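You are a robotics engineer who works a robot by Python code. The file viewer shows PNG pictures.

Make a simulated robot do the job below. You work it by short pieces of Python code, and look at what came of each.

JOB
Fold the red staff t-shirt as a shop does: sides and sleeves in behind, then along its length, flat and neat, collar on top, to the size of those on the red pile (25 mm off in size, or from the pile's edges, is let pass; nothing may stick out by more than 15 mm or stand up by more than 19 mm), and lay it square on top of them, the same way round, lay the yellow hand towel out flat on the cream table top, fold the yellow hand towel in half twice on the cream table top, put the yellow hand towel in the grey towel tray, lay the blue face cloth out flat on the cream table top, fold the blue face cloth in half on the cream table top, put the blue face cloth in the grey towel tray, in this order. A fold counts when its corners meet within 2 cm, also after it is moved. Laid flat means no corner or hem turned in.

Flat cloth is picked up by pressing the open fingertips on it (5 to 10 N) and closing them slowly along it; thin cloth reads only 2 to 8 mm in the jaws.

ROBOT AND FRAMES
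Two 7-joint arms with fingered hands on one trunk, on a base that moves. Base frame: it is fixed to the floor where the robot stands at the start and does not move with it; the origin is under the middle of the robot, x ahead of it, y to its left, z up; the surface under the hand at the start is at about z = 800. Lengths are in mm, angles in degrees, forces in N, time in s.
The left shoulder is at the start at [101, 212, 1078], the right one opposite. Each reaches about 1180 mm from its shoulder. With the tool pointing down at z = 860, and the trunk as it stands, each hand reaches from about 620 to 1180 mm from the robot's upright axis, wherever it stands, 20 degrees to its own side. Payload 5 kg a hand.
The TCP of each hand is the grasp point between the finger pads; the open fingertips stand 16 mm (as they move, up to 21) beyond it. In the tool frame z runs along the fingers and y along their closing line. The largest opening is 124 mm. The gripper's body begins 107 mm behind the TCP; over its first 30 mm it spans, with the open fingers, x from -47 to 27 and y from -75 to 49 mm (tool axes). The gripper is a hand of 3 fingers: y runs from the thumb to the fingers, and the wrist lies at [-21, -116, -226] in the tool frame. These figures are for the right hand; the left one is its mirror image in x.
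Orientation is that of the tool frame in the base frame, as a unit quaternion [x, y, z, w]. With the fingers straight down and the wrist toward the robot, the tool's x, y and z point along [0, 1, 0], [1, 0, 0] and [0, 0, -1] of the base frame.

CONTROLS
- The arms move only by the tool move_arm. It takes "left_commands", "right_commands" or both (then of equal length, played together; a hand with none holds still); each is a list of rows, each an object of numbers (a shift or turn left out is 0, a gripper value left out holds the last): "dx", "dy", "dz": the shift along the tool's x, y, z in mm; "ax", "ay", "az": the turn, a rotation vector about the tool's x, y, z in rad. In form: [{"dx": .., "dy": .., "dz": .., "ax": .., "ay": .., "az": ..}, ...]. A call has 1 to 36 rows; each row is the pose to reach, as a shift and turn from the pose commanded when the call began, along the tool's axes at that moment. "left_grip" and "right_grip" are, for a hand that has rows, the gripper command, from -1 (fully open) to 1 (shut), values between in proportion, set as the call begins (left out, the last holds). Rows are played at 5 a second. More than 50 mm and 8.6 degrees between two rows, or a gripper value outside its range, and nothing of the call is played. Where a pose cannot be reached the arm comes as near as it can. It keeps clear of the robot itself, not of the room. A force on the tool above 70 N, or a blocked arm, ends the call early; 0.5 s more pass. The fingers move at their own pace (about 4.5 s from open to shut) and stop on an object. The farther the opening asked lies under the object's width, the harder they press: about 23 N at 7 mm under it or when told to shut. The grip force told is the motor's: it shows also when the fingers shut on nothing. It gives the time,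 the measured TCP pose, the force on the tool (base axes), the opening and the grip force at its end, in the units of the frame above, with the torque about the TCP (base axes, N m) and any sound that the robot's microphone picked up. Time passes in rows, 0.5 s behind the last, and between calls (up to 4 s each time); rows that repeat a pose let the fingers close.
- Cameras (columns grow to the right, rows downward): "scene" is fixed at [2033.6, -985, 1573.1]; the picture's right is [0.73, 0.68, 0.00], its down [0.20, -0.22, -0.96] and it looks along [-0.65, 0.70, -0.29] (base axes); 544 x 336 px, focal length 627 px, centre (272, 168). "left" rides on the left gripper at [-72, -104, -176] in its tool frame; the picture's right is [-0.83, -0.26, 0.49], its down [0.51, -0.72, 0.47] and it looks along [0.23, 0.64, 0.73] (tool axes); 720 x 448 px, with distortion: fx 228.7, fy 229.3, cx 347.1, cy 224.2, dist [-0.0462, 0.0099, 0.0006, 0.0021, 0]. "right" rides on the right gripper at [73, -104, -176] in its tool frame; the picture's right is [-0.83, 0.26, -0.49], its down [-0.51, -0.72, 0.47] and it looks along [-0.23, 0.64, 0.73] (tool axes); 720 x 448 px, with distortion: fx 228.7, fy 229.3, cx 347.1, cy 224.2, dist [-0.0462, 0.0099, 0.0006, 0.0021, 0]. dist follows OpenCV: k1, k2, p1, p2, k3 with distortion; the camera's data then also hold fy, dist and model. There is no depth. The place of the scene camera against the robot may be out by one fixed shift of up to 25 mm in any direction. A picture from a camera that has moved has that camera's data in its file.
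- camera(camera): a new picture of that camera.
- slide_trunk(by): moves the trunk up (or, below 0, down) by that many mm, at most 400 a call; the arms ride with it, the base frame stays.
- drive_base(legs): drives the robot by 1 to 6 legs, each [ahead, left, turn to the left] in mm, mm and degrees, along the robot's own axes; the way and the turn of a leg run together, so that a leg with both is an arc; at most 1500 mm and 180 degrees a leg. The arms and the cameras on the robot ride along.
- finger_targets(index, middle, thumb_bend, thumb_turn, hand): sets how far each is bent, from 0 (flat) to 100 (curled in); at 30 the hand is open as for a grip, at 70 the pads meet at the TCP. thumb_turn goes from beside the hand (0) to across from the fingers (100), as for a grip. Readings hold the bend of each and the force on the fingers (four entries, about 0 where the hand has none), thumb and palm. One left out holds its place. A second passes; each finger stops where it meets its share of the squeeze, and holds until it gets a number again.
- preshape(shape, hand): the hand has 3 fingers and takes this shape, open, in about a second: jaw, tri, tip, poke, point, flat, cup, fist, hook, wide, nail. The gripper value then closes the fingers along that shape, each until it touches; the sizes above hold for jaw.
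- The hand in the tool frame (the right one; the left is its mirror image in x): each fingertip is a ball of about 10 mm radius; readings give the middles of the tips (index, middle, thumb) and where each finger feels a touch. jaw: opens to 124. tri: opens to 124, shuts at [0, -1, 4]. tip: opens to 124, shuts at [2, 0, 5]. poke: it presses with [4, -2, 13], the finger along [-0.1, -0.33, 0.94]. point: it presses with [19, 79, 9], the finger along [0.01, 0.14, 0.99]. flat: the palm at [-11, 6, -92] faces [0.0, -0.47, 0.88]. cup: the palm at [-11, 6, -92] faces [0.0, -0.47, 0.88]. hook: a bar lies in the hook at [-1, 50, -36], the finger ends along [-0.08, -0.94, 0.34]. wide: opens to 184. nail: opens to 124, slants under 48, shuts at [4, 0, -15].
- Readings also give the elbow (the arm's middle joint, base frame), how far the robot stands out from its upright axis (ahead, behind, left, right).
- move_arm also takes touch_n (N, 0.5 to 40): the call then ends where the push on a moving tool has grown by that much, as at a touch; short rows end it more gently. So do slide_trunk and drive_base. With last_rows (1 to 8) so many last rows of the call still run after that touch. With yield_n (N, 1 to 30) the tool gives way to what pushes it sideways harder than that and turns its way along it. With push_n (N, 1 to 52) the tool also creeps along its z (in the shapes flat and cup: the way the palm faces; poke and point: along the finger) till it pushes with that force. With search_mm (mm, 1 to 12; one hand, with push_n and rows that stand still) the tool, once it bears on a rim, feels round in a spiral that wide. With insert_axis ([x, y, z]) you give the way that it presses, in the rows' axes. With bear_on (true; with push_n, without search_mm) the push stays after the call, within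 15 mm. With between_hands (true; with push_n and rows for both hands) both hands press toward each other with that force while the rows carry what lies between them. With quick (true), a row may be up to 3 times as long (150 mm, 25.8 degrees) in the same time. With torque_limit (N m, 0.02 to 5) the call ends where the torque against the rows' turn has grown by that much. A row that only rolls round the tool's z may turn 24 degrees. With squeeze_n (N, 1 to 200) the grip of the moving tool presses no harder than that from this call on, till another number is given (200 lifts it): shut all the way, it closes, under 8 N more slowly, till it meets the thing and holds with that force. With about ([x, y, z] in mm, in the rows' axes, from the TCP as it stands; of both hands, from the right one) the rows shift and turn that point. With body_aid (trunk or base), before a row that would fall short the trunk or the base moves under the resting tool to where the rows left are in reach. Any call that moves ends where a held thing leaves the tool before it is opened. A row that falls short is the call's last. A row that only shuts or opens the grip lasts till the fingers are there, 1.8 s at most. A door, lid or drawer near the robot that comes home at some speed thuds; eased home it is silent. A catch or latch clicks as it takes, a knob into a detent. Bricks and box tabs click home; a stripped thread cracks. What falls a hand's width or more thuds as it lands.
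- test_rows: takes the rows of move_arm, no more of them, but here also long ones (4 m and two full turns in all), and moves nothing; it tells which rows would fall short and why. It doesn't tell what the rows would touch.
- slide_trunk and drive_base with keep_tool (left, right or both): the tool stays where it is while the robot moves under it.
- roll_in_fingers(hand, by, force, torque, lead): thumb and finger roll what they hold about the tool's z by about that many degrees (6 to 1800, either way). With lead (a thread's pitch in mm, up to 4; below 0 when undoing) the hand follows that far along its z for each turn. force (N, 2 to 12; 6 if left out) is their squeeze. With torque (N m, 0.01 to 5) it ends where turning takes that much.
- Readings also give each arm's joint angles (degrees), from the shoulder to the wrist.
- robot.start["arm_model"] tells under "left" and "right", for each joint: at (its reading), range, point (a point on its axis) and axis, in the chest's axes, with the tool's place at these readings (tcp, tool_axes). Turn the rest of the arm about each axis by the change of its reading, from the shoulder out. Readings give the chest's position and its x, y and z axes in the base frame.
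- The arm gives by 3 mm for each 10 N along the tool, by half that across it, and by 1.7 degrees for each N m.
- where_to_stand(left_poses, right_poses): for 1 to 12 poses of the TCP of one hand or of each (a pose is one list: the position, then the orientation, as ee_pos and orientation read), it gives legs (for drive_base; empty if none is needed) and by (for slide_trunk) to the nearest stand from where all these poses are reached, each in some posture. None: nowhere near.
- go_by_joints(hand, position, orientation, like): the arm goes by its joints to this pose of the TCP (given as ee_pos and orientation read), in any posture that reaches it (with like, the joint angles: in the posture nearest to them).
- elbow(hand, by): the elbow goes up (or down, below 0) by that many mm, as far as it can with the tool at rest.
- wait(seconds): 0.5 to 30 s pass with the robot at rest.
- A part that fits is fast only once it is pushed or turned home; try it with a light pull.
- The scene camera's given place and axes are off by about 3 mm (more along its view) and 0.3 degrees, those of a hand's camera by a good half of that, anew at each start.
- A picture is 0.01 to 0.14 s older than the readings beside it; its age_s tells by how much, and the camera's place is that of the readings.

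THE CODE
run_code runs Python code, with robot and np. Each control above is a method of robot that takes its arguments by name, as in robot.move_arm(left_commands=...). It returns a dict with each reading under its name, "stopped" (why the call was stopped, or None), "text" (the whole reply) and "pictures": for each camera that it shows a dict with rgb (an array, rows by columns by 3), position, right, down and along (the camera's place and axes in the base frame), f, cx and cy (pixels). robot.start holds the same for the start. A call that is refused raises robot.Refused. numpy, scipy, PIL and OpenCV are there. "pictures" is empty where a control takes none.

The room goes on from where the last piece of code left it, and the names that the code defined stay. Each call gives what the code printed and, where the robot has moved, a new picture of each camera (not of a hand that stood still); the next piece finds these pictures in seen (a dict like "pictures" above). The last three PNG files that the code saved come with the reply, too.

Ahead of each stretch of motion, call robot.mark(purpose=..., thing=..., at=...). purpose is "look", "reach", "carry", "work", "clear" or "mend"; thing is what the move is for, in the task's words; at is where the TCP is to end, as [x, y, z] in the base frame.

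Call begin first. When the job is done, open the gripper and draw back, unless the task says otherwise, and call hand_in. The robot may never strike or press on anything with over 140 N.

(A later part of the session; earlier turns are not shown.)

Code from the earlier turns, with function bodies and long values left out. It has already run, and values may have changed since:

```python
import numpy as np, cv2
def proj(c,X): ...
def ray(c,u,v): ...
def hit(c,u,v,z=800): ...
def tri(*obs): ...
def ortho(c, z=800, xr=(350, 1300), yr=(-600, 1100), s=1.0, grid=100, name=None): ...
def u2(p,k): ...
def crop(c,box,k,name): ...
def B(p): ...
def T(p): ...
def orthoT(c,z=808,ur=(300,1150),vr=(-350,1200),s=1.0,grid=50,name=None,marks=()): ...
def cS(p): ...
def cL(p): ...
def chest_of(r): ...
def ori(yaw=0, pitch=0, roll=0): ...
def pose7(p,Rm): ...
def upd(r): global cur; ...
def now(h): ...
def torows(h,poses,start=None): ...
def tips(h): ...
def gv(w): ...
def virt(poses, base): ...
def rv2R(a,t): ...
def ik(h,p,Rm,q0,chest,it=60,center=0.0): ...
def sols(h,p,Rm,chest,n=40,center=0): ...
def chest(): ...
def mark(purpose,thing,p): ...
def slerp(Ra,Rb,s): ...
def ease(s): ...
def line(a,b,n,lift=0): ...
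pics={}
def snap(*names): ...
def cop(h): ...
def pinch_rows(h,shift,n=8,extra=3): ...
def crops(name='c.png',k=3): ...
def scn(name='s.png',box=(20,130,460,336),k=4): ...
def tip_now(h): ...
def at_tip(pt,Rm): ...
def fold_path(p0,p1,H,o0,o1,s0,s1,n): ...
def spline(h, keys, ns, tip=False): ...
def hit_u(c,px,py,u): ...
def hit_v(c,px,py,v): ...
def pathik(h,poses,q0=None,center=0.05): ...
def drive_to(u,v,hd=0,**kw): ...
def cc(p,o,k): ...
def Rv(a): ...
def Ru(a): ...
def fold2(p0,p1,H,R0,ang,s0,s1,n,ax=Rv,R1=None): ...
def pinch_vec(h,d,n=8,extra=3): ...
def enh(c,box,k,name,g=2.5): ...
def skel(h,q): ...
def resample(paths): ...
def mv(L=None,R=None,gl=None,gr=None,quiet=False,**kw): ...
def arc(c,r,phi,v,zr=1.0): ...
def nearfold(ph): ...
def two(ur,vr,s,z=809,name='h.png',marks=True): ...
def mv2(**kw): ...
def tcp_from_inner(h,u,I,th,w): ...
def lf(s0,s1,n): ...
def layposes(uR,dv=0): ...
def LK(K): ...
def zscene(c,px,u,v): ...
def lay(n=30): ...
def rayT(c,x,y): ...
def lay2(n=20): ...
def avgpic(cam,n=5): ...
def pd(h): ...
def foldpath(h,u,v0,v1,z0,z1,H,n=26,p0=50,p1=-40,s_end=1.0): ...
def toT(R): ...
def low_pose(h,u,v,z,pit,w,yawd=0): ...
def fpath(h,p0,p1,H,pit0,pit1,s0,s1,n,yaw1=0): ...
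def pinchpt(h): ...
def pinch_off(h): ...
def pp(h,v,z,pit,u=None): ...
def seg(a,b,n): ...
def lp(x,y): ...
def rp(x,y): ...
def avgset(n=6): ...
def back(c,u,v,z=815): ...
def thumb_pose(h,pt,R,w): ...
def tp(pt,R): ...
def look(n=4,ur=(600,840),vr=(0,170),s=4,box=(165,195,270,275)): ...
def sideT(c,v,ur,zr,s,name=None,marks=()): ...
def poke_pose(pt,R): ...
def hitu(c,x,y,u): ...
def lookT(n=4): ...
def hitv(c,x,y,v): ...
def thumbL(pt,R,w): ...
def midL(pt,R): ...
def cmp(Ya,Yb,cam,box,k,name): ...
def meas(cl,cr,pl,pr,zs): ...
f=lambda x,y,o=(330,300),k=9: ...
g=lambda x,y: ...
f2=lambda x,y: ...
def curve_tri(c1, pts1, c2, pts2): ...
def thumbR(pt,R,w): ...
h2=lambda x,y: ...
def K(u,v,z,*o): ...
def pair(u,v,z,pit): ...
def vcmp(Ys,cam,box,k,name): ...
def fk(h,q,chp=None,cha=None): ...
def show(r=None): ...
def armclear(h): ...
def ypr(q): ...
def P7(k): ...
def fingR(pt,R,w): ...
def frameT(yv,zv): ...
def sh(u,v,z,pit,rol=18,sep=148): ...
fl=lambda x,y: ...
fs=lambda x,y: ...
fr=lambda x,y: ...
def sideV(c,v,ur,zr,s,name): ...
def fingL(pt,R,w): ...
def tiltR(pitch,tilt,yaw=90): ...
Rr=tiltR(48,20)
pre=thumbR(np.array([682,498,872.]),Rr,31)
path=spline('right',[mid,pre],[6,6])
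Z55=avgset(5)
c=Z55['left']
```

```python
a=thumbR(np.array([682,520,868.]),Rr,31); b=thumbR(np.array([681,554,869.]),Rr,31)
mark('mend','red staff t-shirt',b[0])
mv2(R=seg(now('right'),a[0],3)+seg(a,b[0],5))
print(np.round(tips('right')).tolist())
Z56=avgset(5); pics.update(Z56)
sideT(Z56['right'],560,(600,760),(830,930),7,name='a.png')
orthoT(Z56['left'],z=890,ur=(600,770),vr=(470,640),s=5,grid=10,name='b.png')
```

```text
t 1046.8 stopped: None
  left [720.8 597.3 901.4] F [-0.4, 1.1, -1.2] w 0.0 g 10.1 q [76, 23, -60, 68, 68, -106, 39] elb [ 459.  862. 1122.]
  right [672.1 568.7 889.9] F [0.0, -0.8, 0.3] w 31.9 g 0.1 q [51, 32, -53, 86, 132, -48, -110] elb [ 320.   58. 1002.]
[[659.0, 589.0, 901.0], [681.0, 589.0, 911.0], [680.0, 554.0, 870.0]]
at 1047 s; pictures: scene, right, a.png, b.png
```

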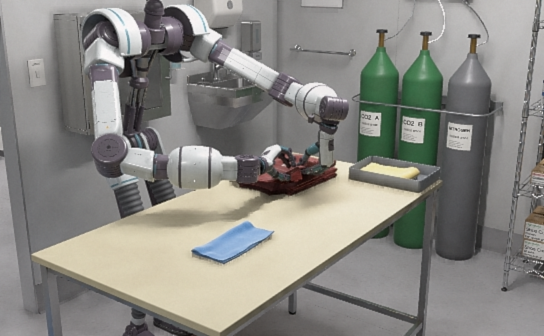

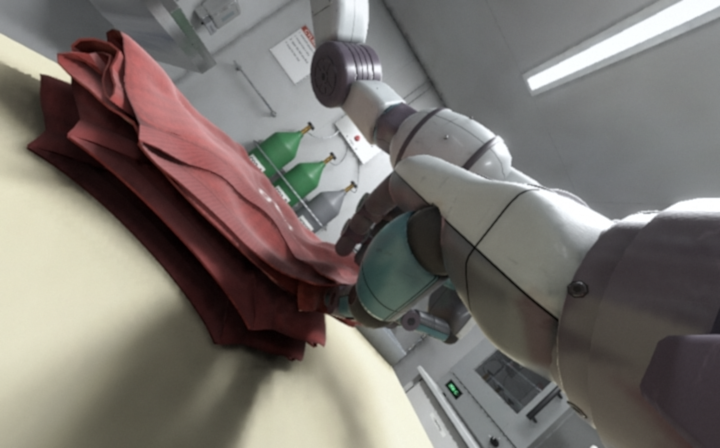

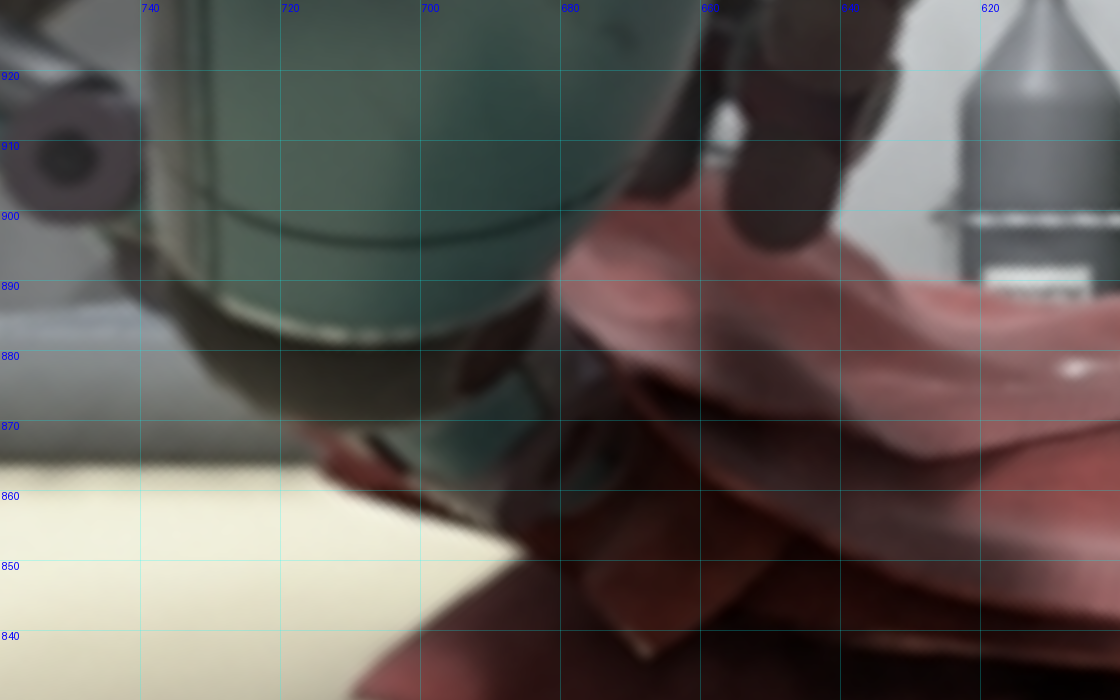

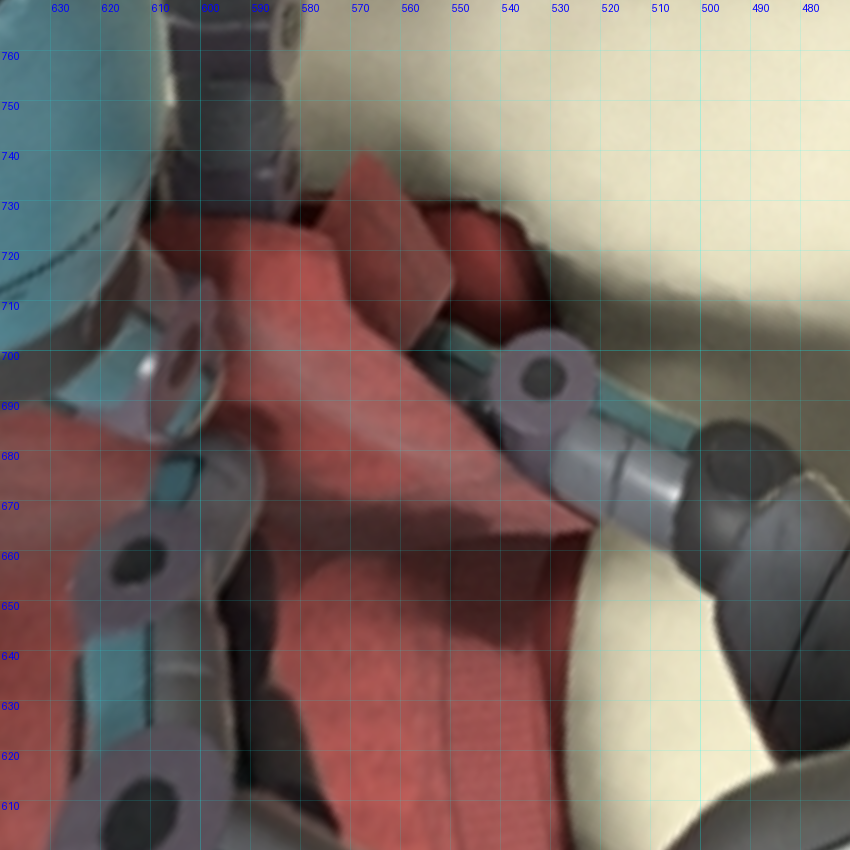

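```python
print(np.round(tips('right')).tolist(), np.round(tips('left')).tolist(), pd('left'))
Z56=avgset(6); pics.update(Z56)
c=dict(Z56['right']); g=(np.clip(c['rgb']/255.,0,1)**0.55*255).astype(np.uint8); c['rgb']=g
crop(c,(250,215,400,350),7,'a.png')
crop(Z56['left'],(320,200,470,320),7,'b.png')
```

```text
[[659.0, 589.0, 901.0], [681.0, 589.0, 911.0], [680.0, 554.0, 870.0]] [[721.0, 588.0, 892.0], [718.0, 613.0, 894.0], [708.0, 597.0, 911.0]] [24.8 26.1]
at 1047 s; pictures: a.png, b.png
```

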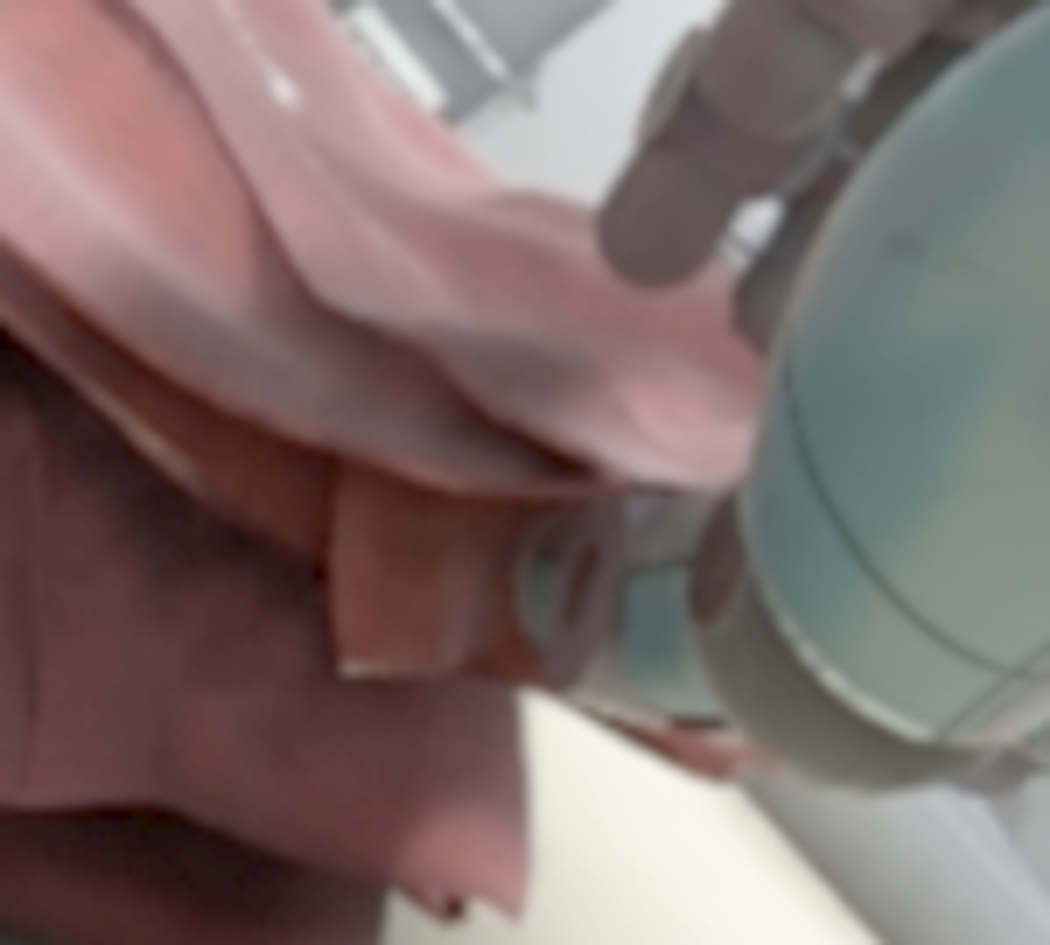

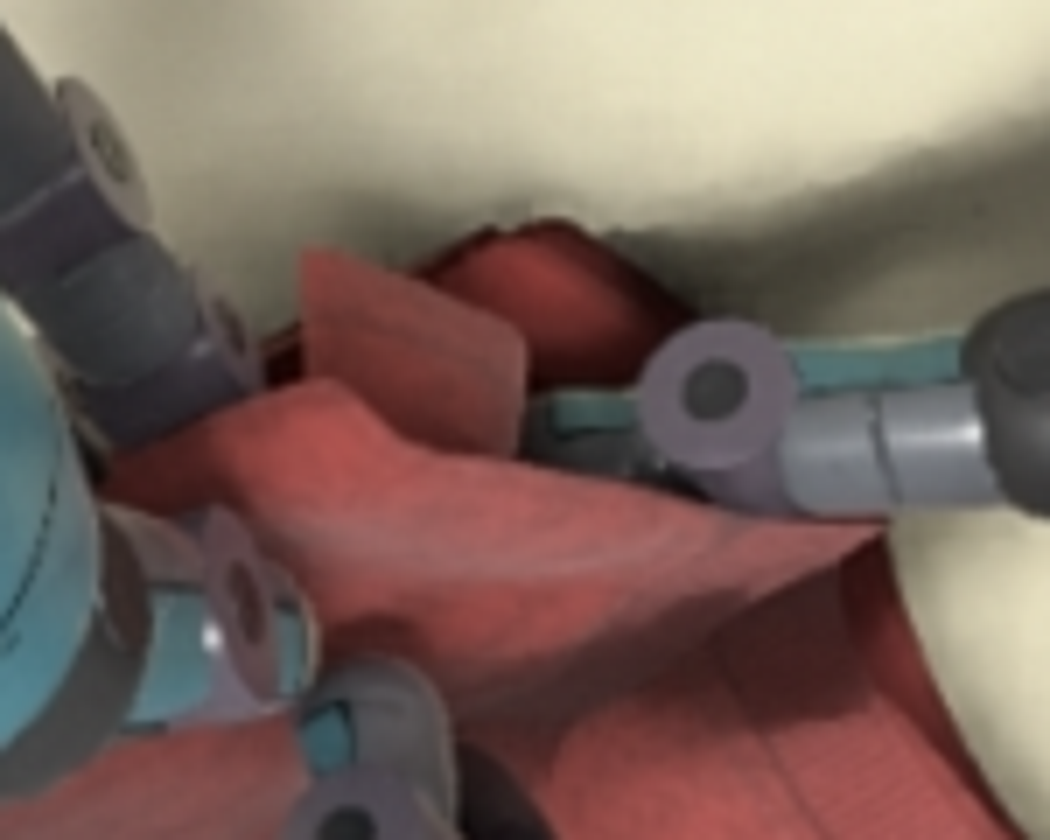

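```python
a=thumbR(np.array([675,544,876.]),Rr,31); b=thumbR(np.array([672,547,892.]),Rr,31)
mark('mend','red staff t-shirt',b[0])
mv2(R=seg(now('right'),a[0],3)+seg(a,b[0],3))
print(np.round(tips('right')).tolist())
Z57=avgset(6); pics.update(Z57)
def gam(c,g=0.6):
    c=dict(c); c['rgb']=(np.clip(c['rgb']/255.,0,1)**g*255).astype(np.uint8); return c
sideT(gam(Z57['right']),560,(600,760),(830,930),7,name='a.png')
crop(Z57['left'],(320,200,470,320),7,'b.png')
```

```text
t 1048.6 stopped: None
  left [720.8 597.3 901.5] F [-0.2, 1.0, -1.1] w 0.0 g 14.2 q [76, 23, -60, 68, 68, -106, 39] elb [ 459.  862. 1122.]
  right [664.6 561.2 913.3] F [0.2, -0.3, 0.4] w 32.1 g 0.0 q [51, 34, -53, 90, 131, -47, -106] elb [ 317.   42. 1011.]
[[652.0, 582.0, 925.0], [674.0, 580.0, 934.0], [672.0, 546.0, 893.0]]
at 1049 s; pictures: scene, right, a.png, b.png
```

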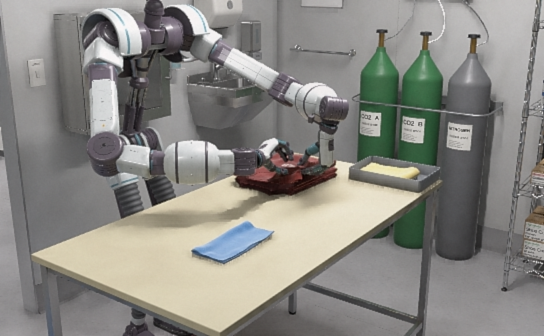

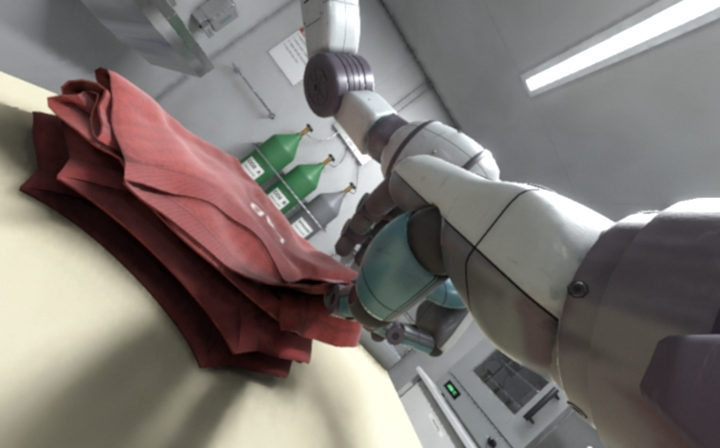

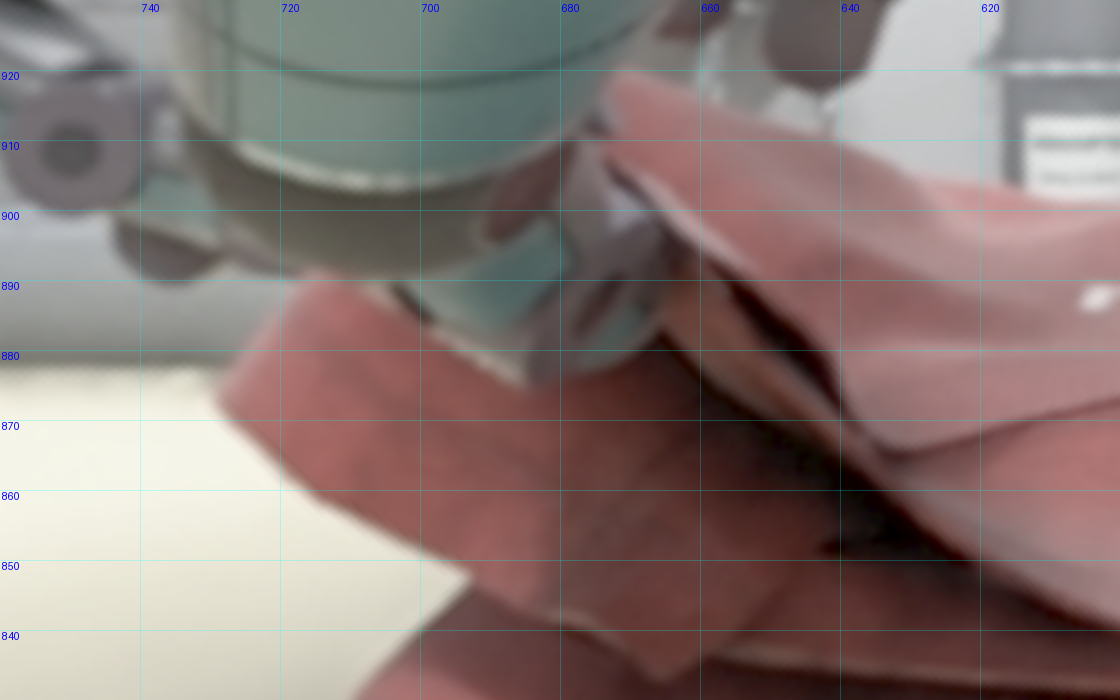

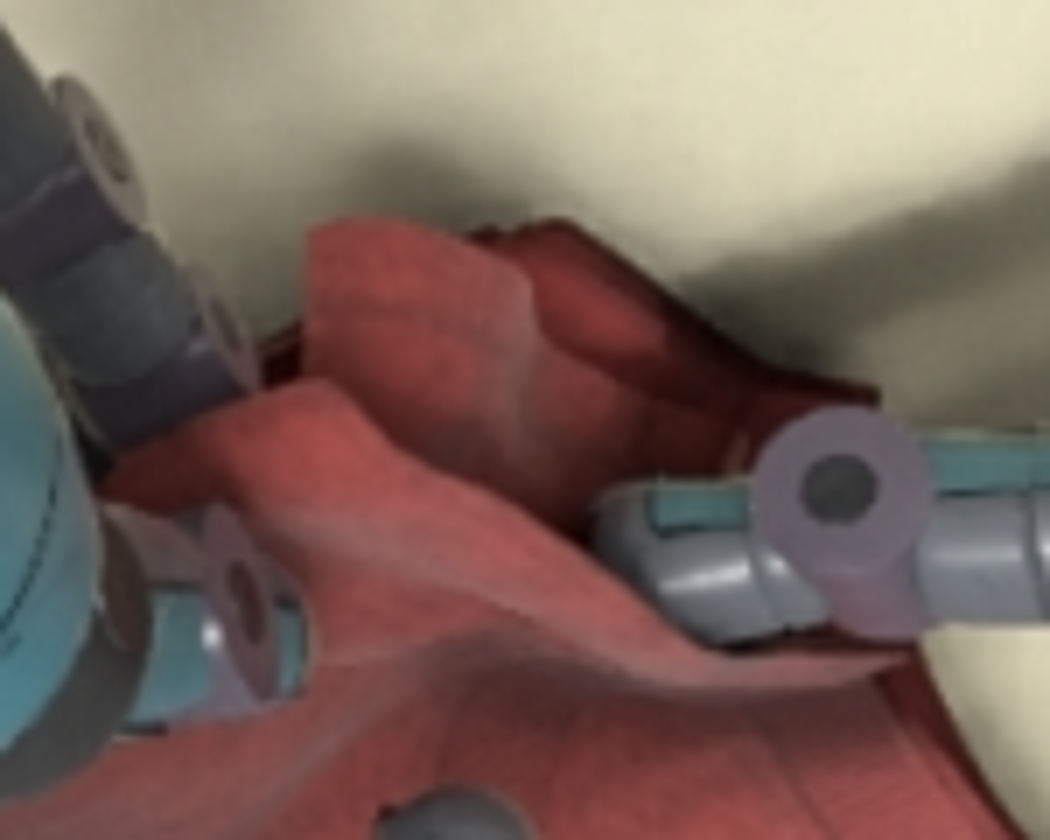

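```python
p,R=now('right')
p2=p+np.array([3,12,-3.])
mark('mend','red staff t-shirt',p2)
mv2(R=seg((p,R),p2,3))
mv2(R=[(p2,R)]*9,gr=1)
print(np.round(tips('right')).tolist(), pd('right'))
Z58=avgset(6); pics.update(Z58)
sideT(gam(Z58['right']),560,(600,760),(830,930),7,name='a.png')
crop(Z58['left'],(320,200,470,320),7,'b.png')
```

```text
t 1049.8 stopped: None
  left [720.7 597.3 901.6] F [-0.2, 1.0, -1.1] w 0.0 g 14.2 q [76, 23, -60, 68, 68, -106, 39] elb [ 459.  862. 1122.]
  right [668.3 573.3 909.8] F [0.0, -0.4, 0.4] w 32.1 g 0.0 q [52, 32, -54, 89, 131, -46, -107] elb [ 324.   50. 1010.]
t 1052.1 stopped: None
  left [720.8 597.3 901.5] F [-0.2, 1.0, -1.0] w 0.0 g 13.8 q [76, 23, -60, 68, 68, -106, 39] elb [ 459.  862. 1122.]
  right [666.9 573.2 910.7] F [0.1, -0.6, 0.3] w 0.0 g 14.4 q [52, 33, -54, 90, 131, -45, -106] elb [ 322.   48. 1010.]
[[658.0, 581.0, 907.0], [681.0, 580.0, 916.0], [672.0, 570.0, 899.0]] [19.6 21.1]
at 1052 s; pictures: scene, right, a.png, b.png
```

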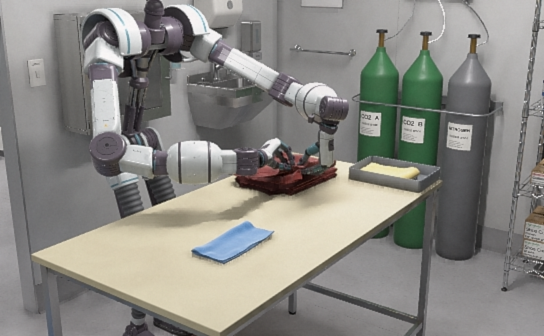

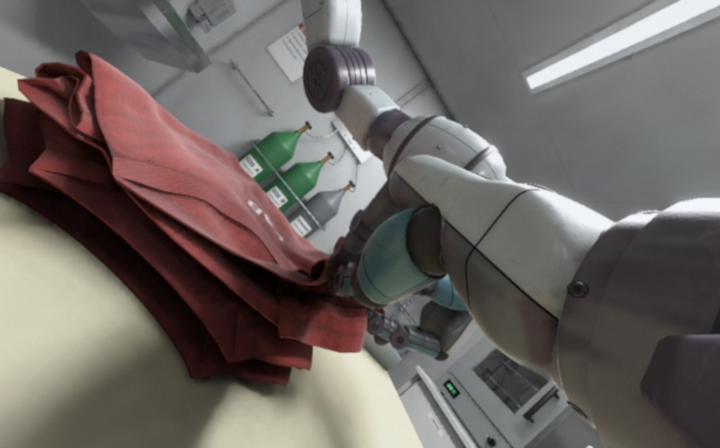

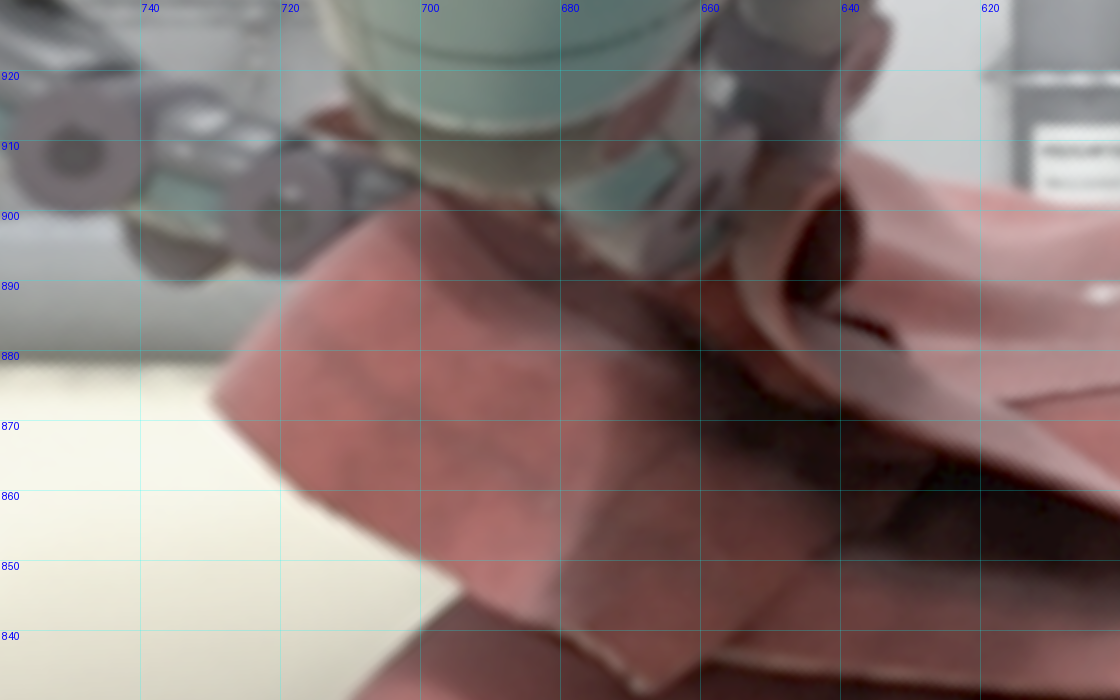

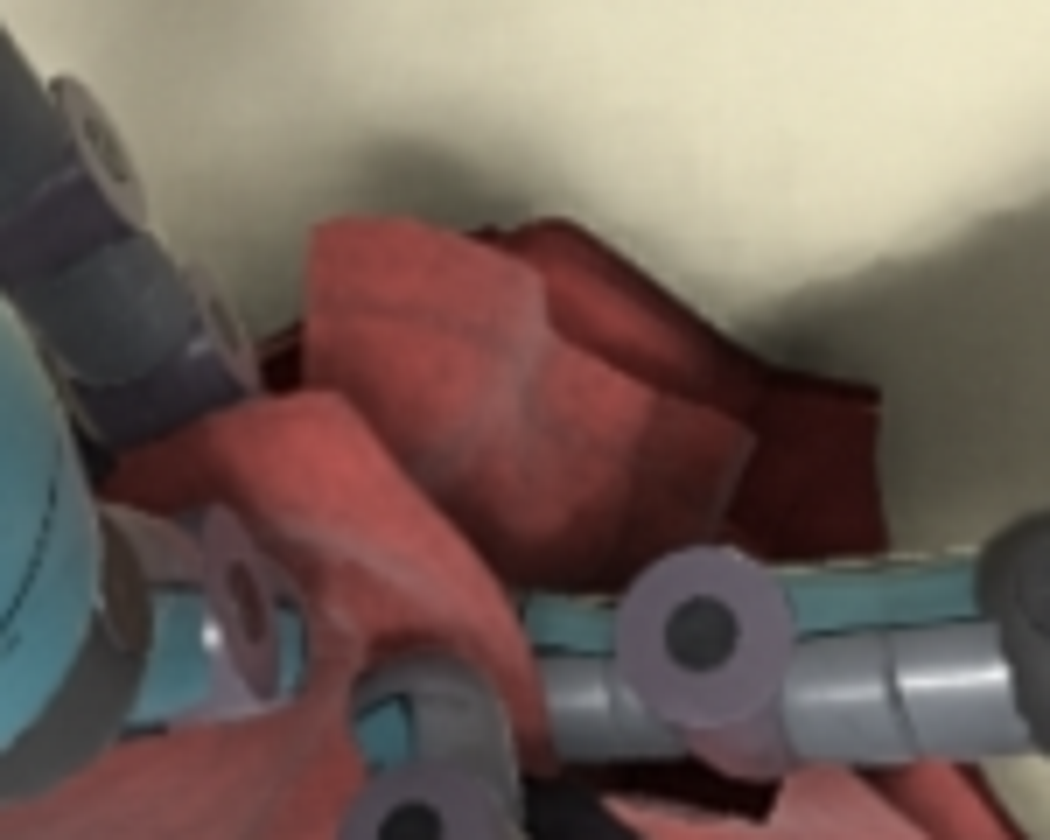

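```python
p,R=now('left'); yv=toT(R)[:,1]
p1=p+yv*14+np.array([0,0,2.]); p2=p1+np.array([32,0,3.])
mark('mend','red staff t-shirt',p2)
mv2(L=seg((p,R),p1,5)+seg((p1,R),p2,4),gl=gv(32))
print(np.round(tips('left')).tolist(), pd('right'))
Z59=avgset(6); pics.update(Z59)
sideT(gam(Z59['right']),570,(600,790),(820,940),6,name='a.png')
crop(Z59['left'],(280,190,500,360),5,'b.png')
```

```text
t 1054.4 stopped: None
  left [761.  596.5 895.5] F [-0.4, 0.6, -0.9] w 32.9 g 0.1 q [78, 18, -61, 57, 66, -104, 33] elb [ 478.  827. 1137.]
  right [667.  573.1 910.5] F [0.0, -0.4, 0.1] w 0.0 g 14.3 q [52, 33, -54, 90, 131, -45, -106] elb [ 322.   48. 1010.]
[[773.0, 589.0, 872.0], [773.0, 613.0, 872.0], [741.0, 596.0, 915.0]] [20.  22.6]
at 1054 s; pictures: scene, left, a.png, b.png
```

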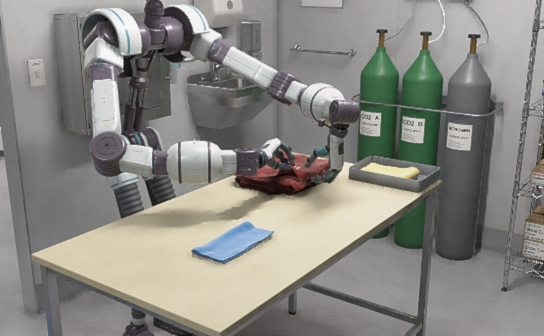

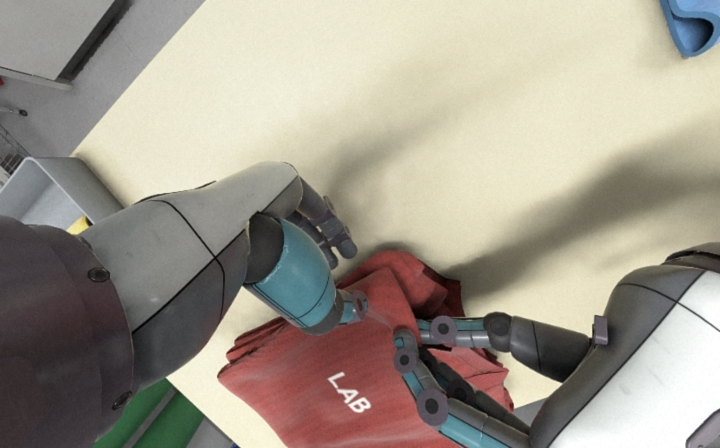

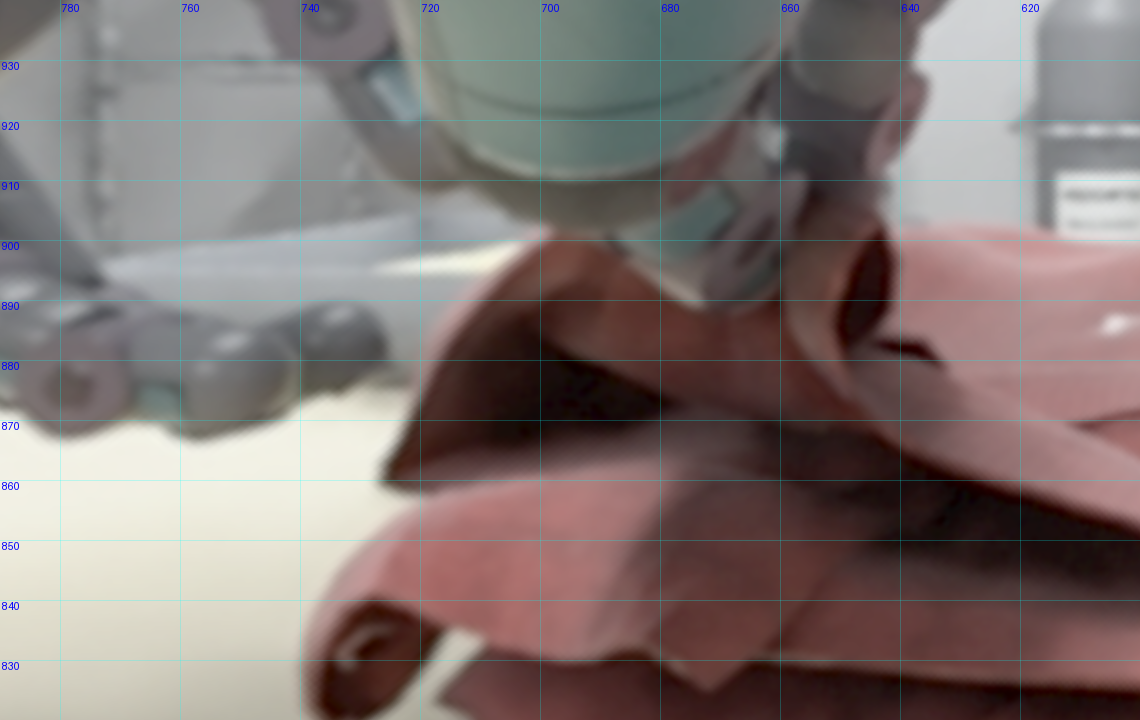

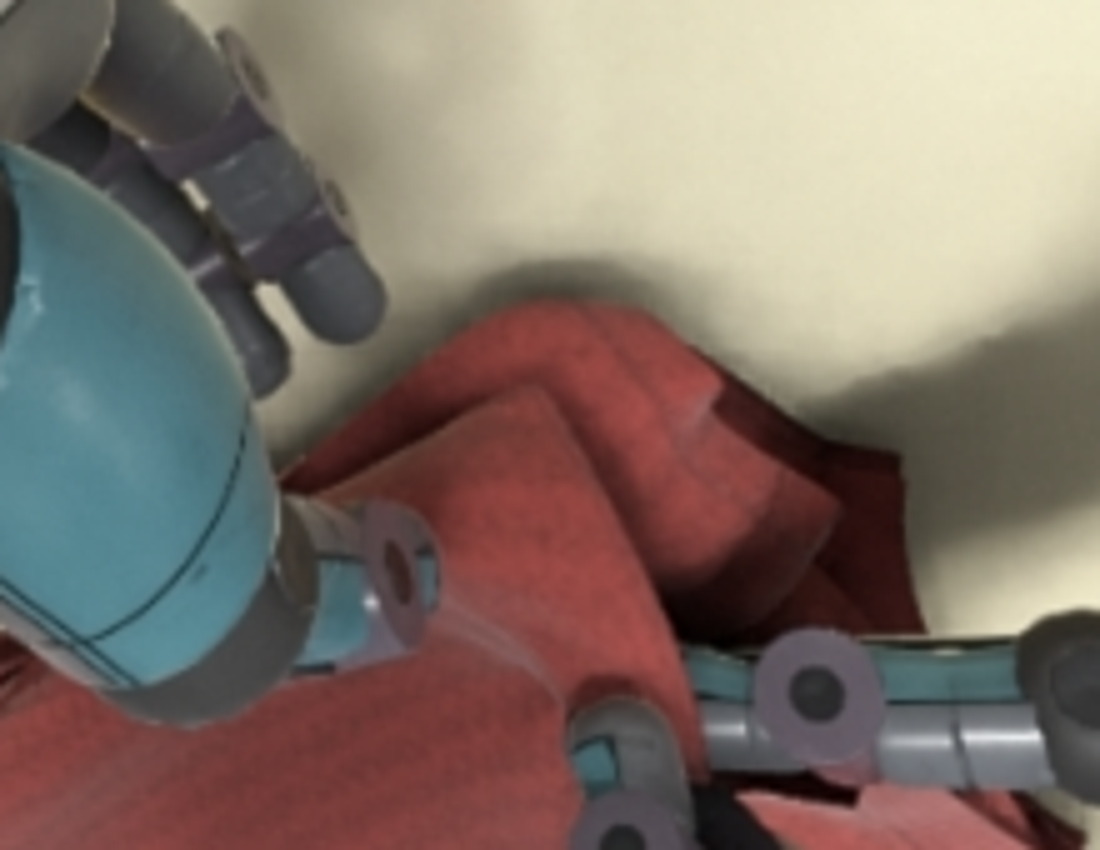

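```python
p,R=now('right')
g2=(np.array([636,584,968.]),tiltR(55,32))
path=spline('right',[g2],[10])
print(robot.test_rows(right_commands=torows('right',path))['text'][:60], np.round(g2[0]+toT(g2[1])@np.array([73,-104,-176.])), np.round(g2[0]+toT(g2[1])@np.array([-21,-116,-226.])))
mark('mend','red staff t-shirt',g2[0])
mv2(R=path)
print(armclear('right'), pd('right'))
Z60=avgset(6); pics.update(Z60)
sideT(gam(Z60['right']),570,(400,790),(810,990),3.5,name='a.png')
crop(Z60['left'],(260,200,540,448),4,'b.png')
crop(gam(Z60['scene']),(225,130,355,205),10,'c.png')
```

```text
every row is in reach
right fingertips at the last pose, as  [566. 380. 943.] [ 635.  332. 1008.]
t 1056.9 stopped: None
  left [760.9 596.7 895.7] F [-0.4, 0.8, -1.0] w 32.9 g 0.0 q [78, 18, -61, 58, 66, -104, 33] elb [ 478.  827. 1137.]
  right [636.3 584.  967.9] F [0.1, -0.4, -0.3] w 0.0 g 14.1 q [48, 33, -49, 97, 132, -47, -117] elb [300.  44. 997.]
[([300.0, 44.0], 937), ([417.0, 145.0], 929), ([485.0, 203.0], 931), ([542.0, 252.0], 941), ([636.0, 333.0], 954)] [20.  22.6]
at 1057 s; pictures: scene, right, a.png, b.png, c.png
```

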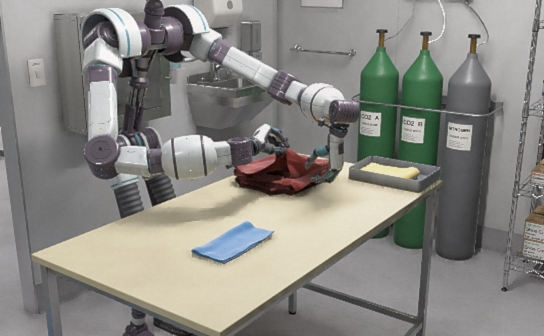

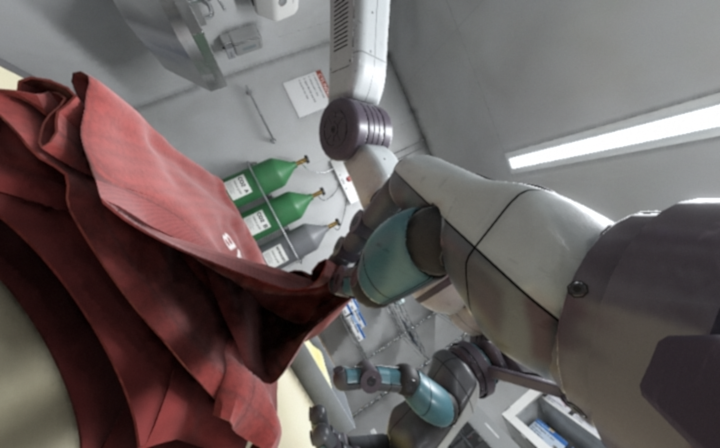

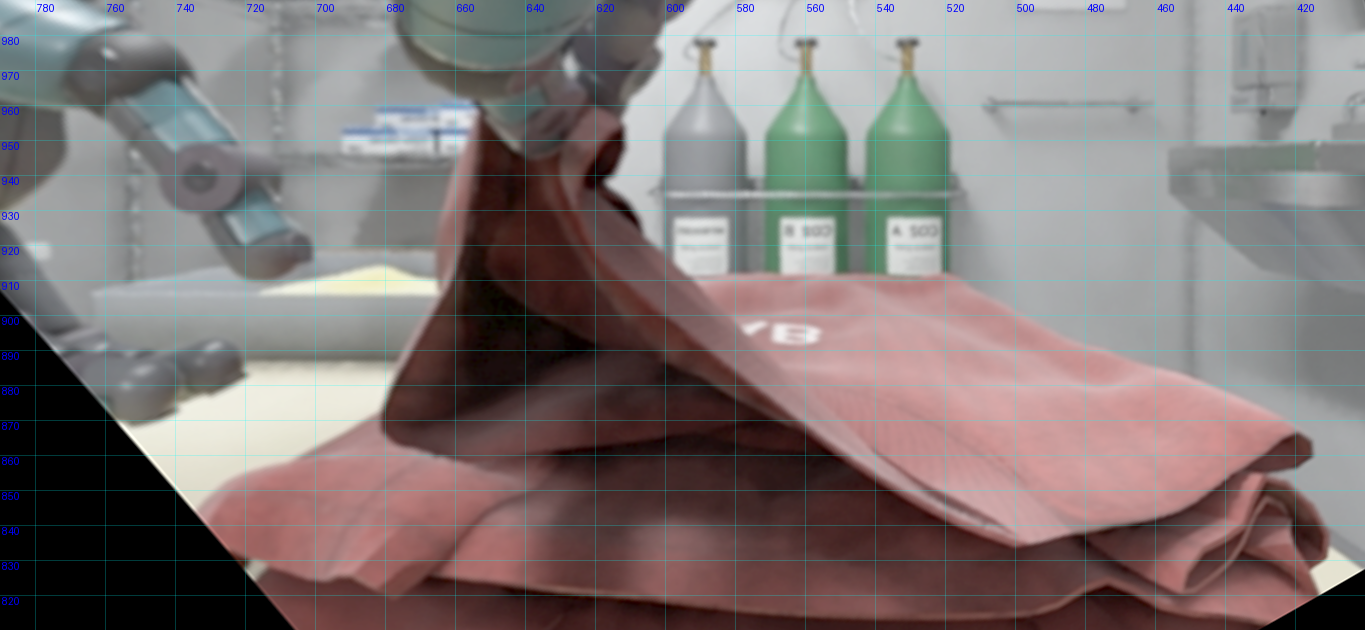

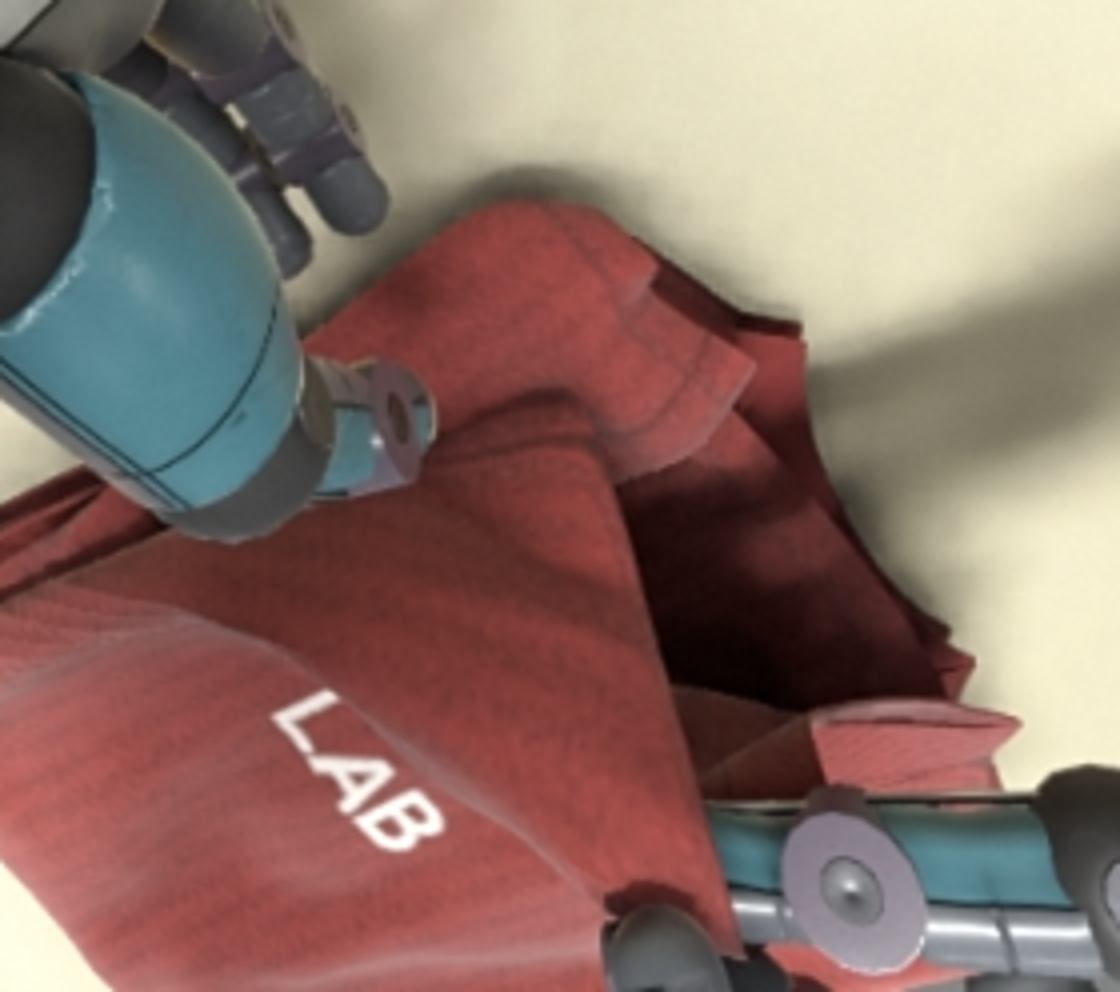

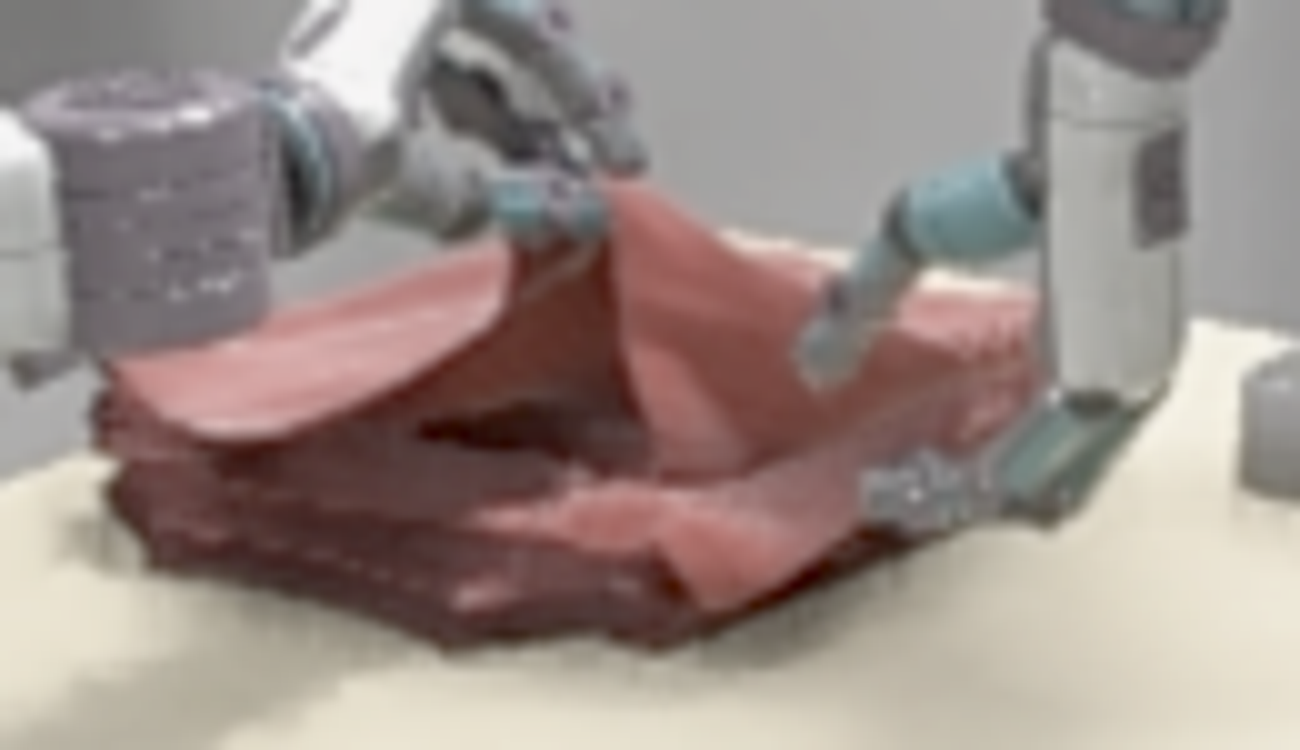

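```python
orthoT(gam(Z60['left'],0.7),z=846,ur=(540,790),vr=(490,880),s=3.4,grid=20,name='a.png')
orthoT(gam(Z60['right'],0.55),z=846,ur=(410,780),vr=(490,860),s=3,grid=20,name='b.png')
crop(gam(Z60['right'],0.5),(100,200,360,448),4,'c.png')
```

```text
at 1057 s; pictures: a.png, b.png, c.png
```

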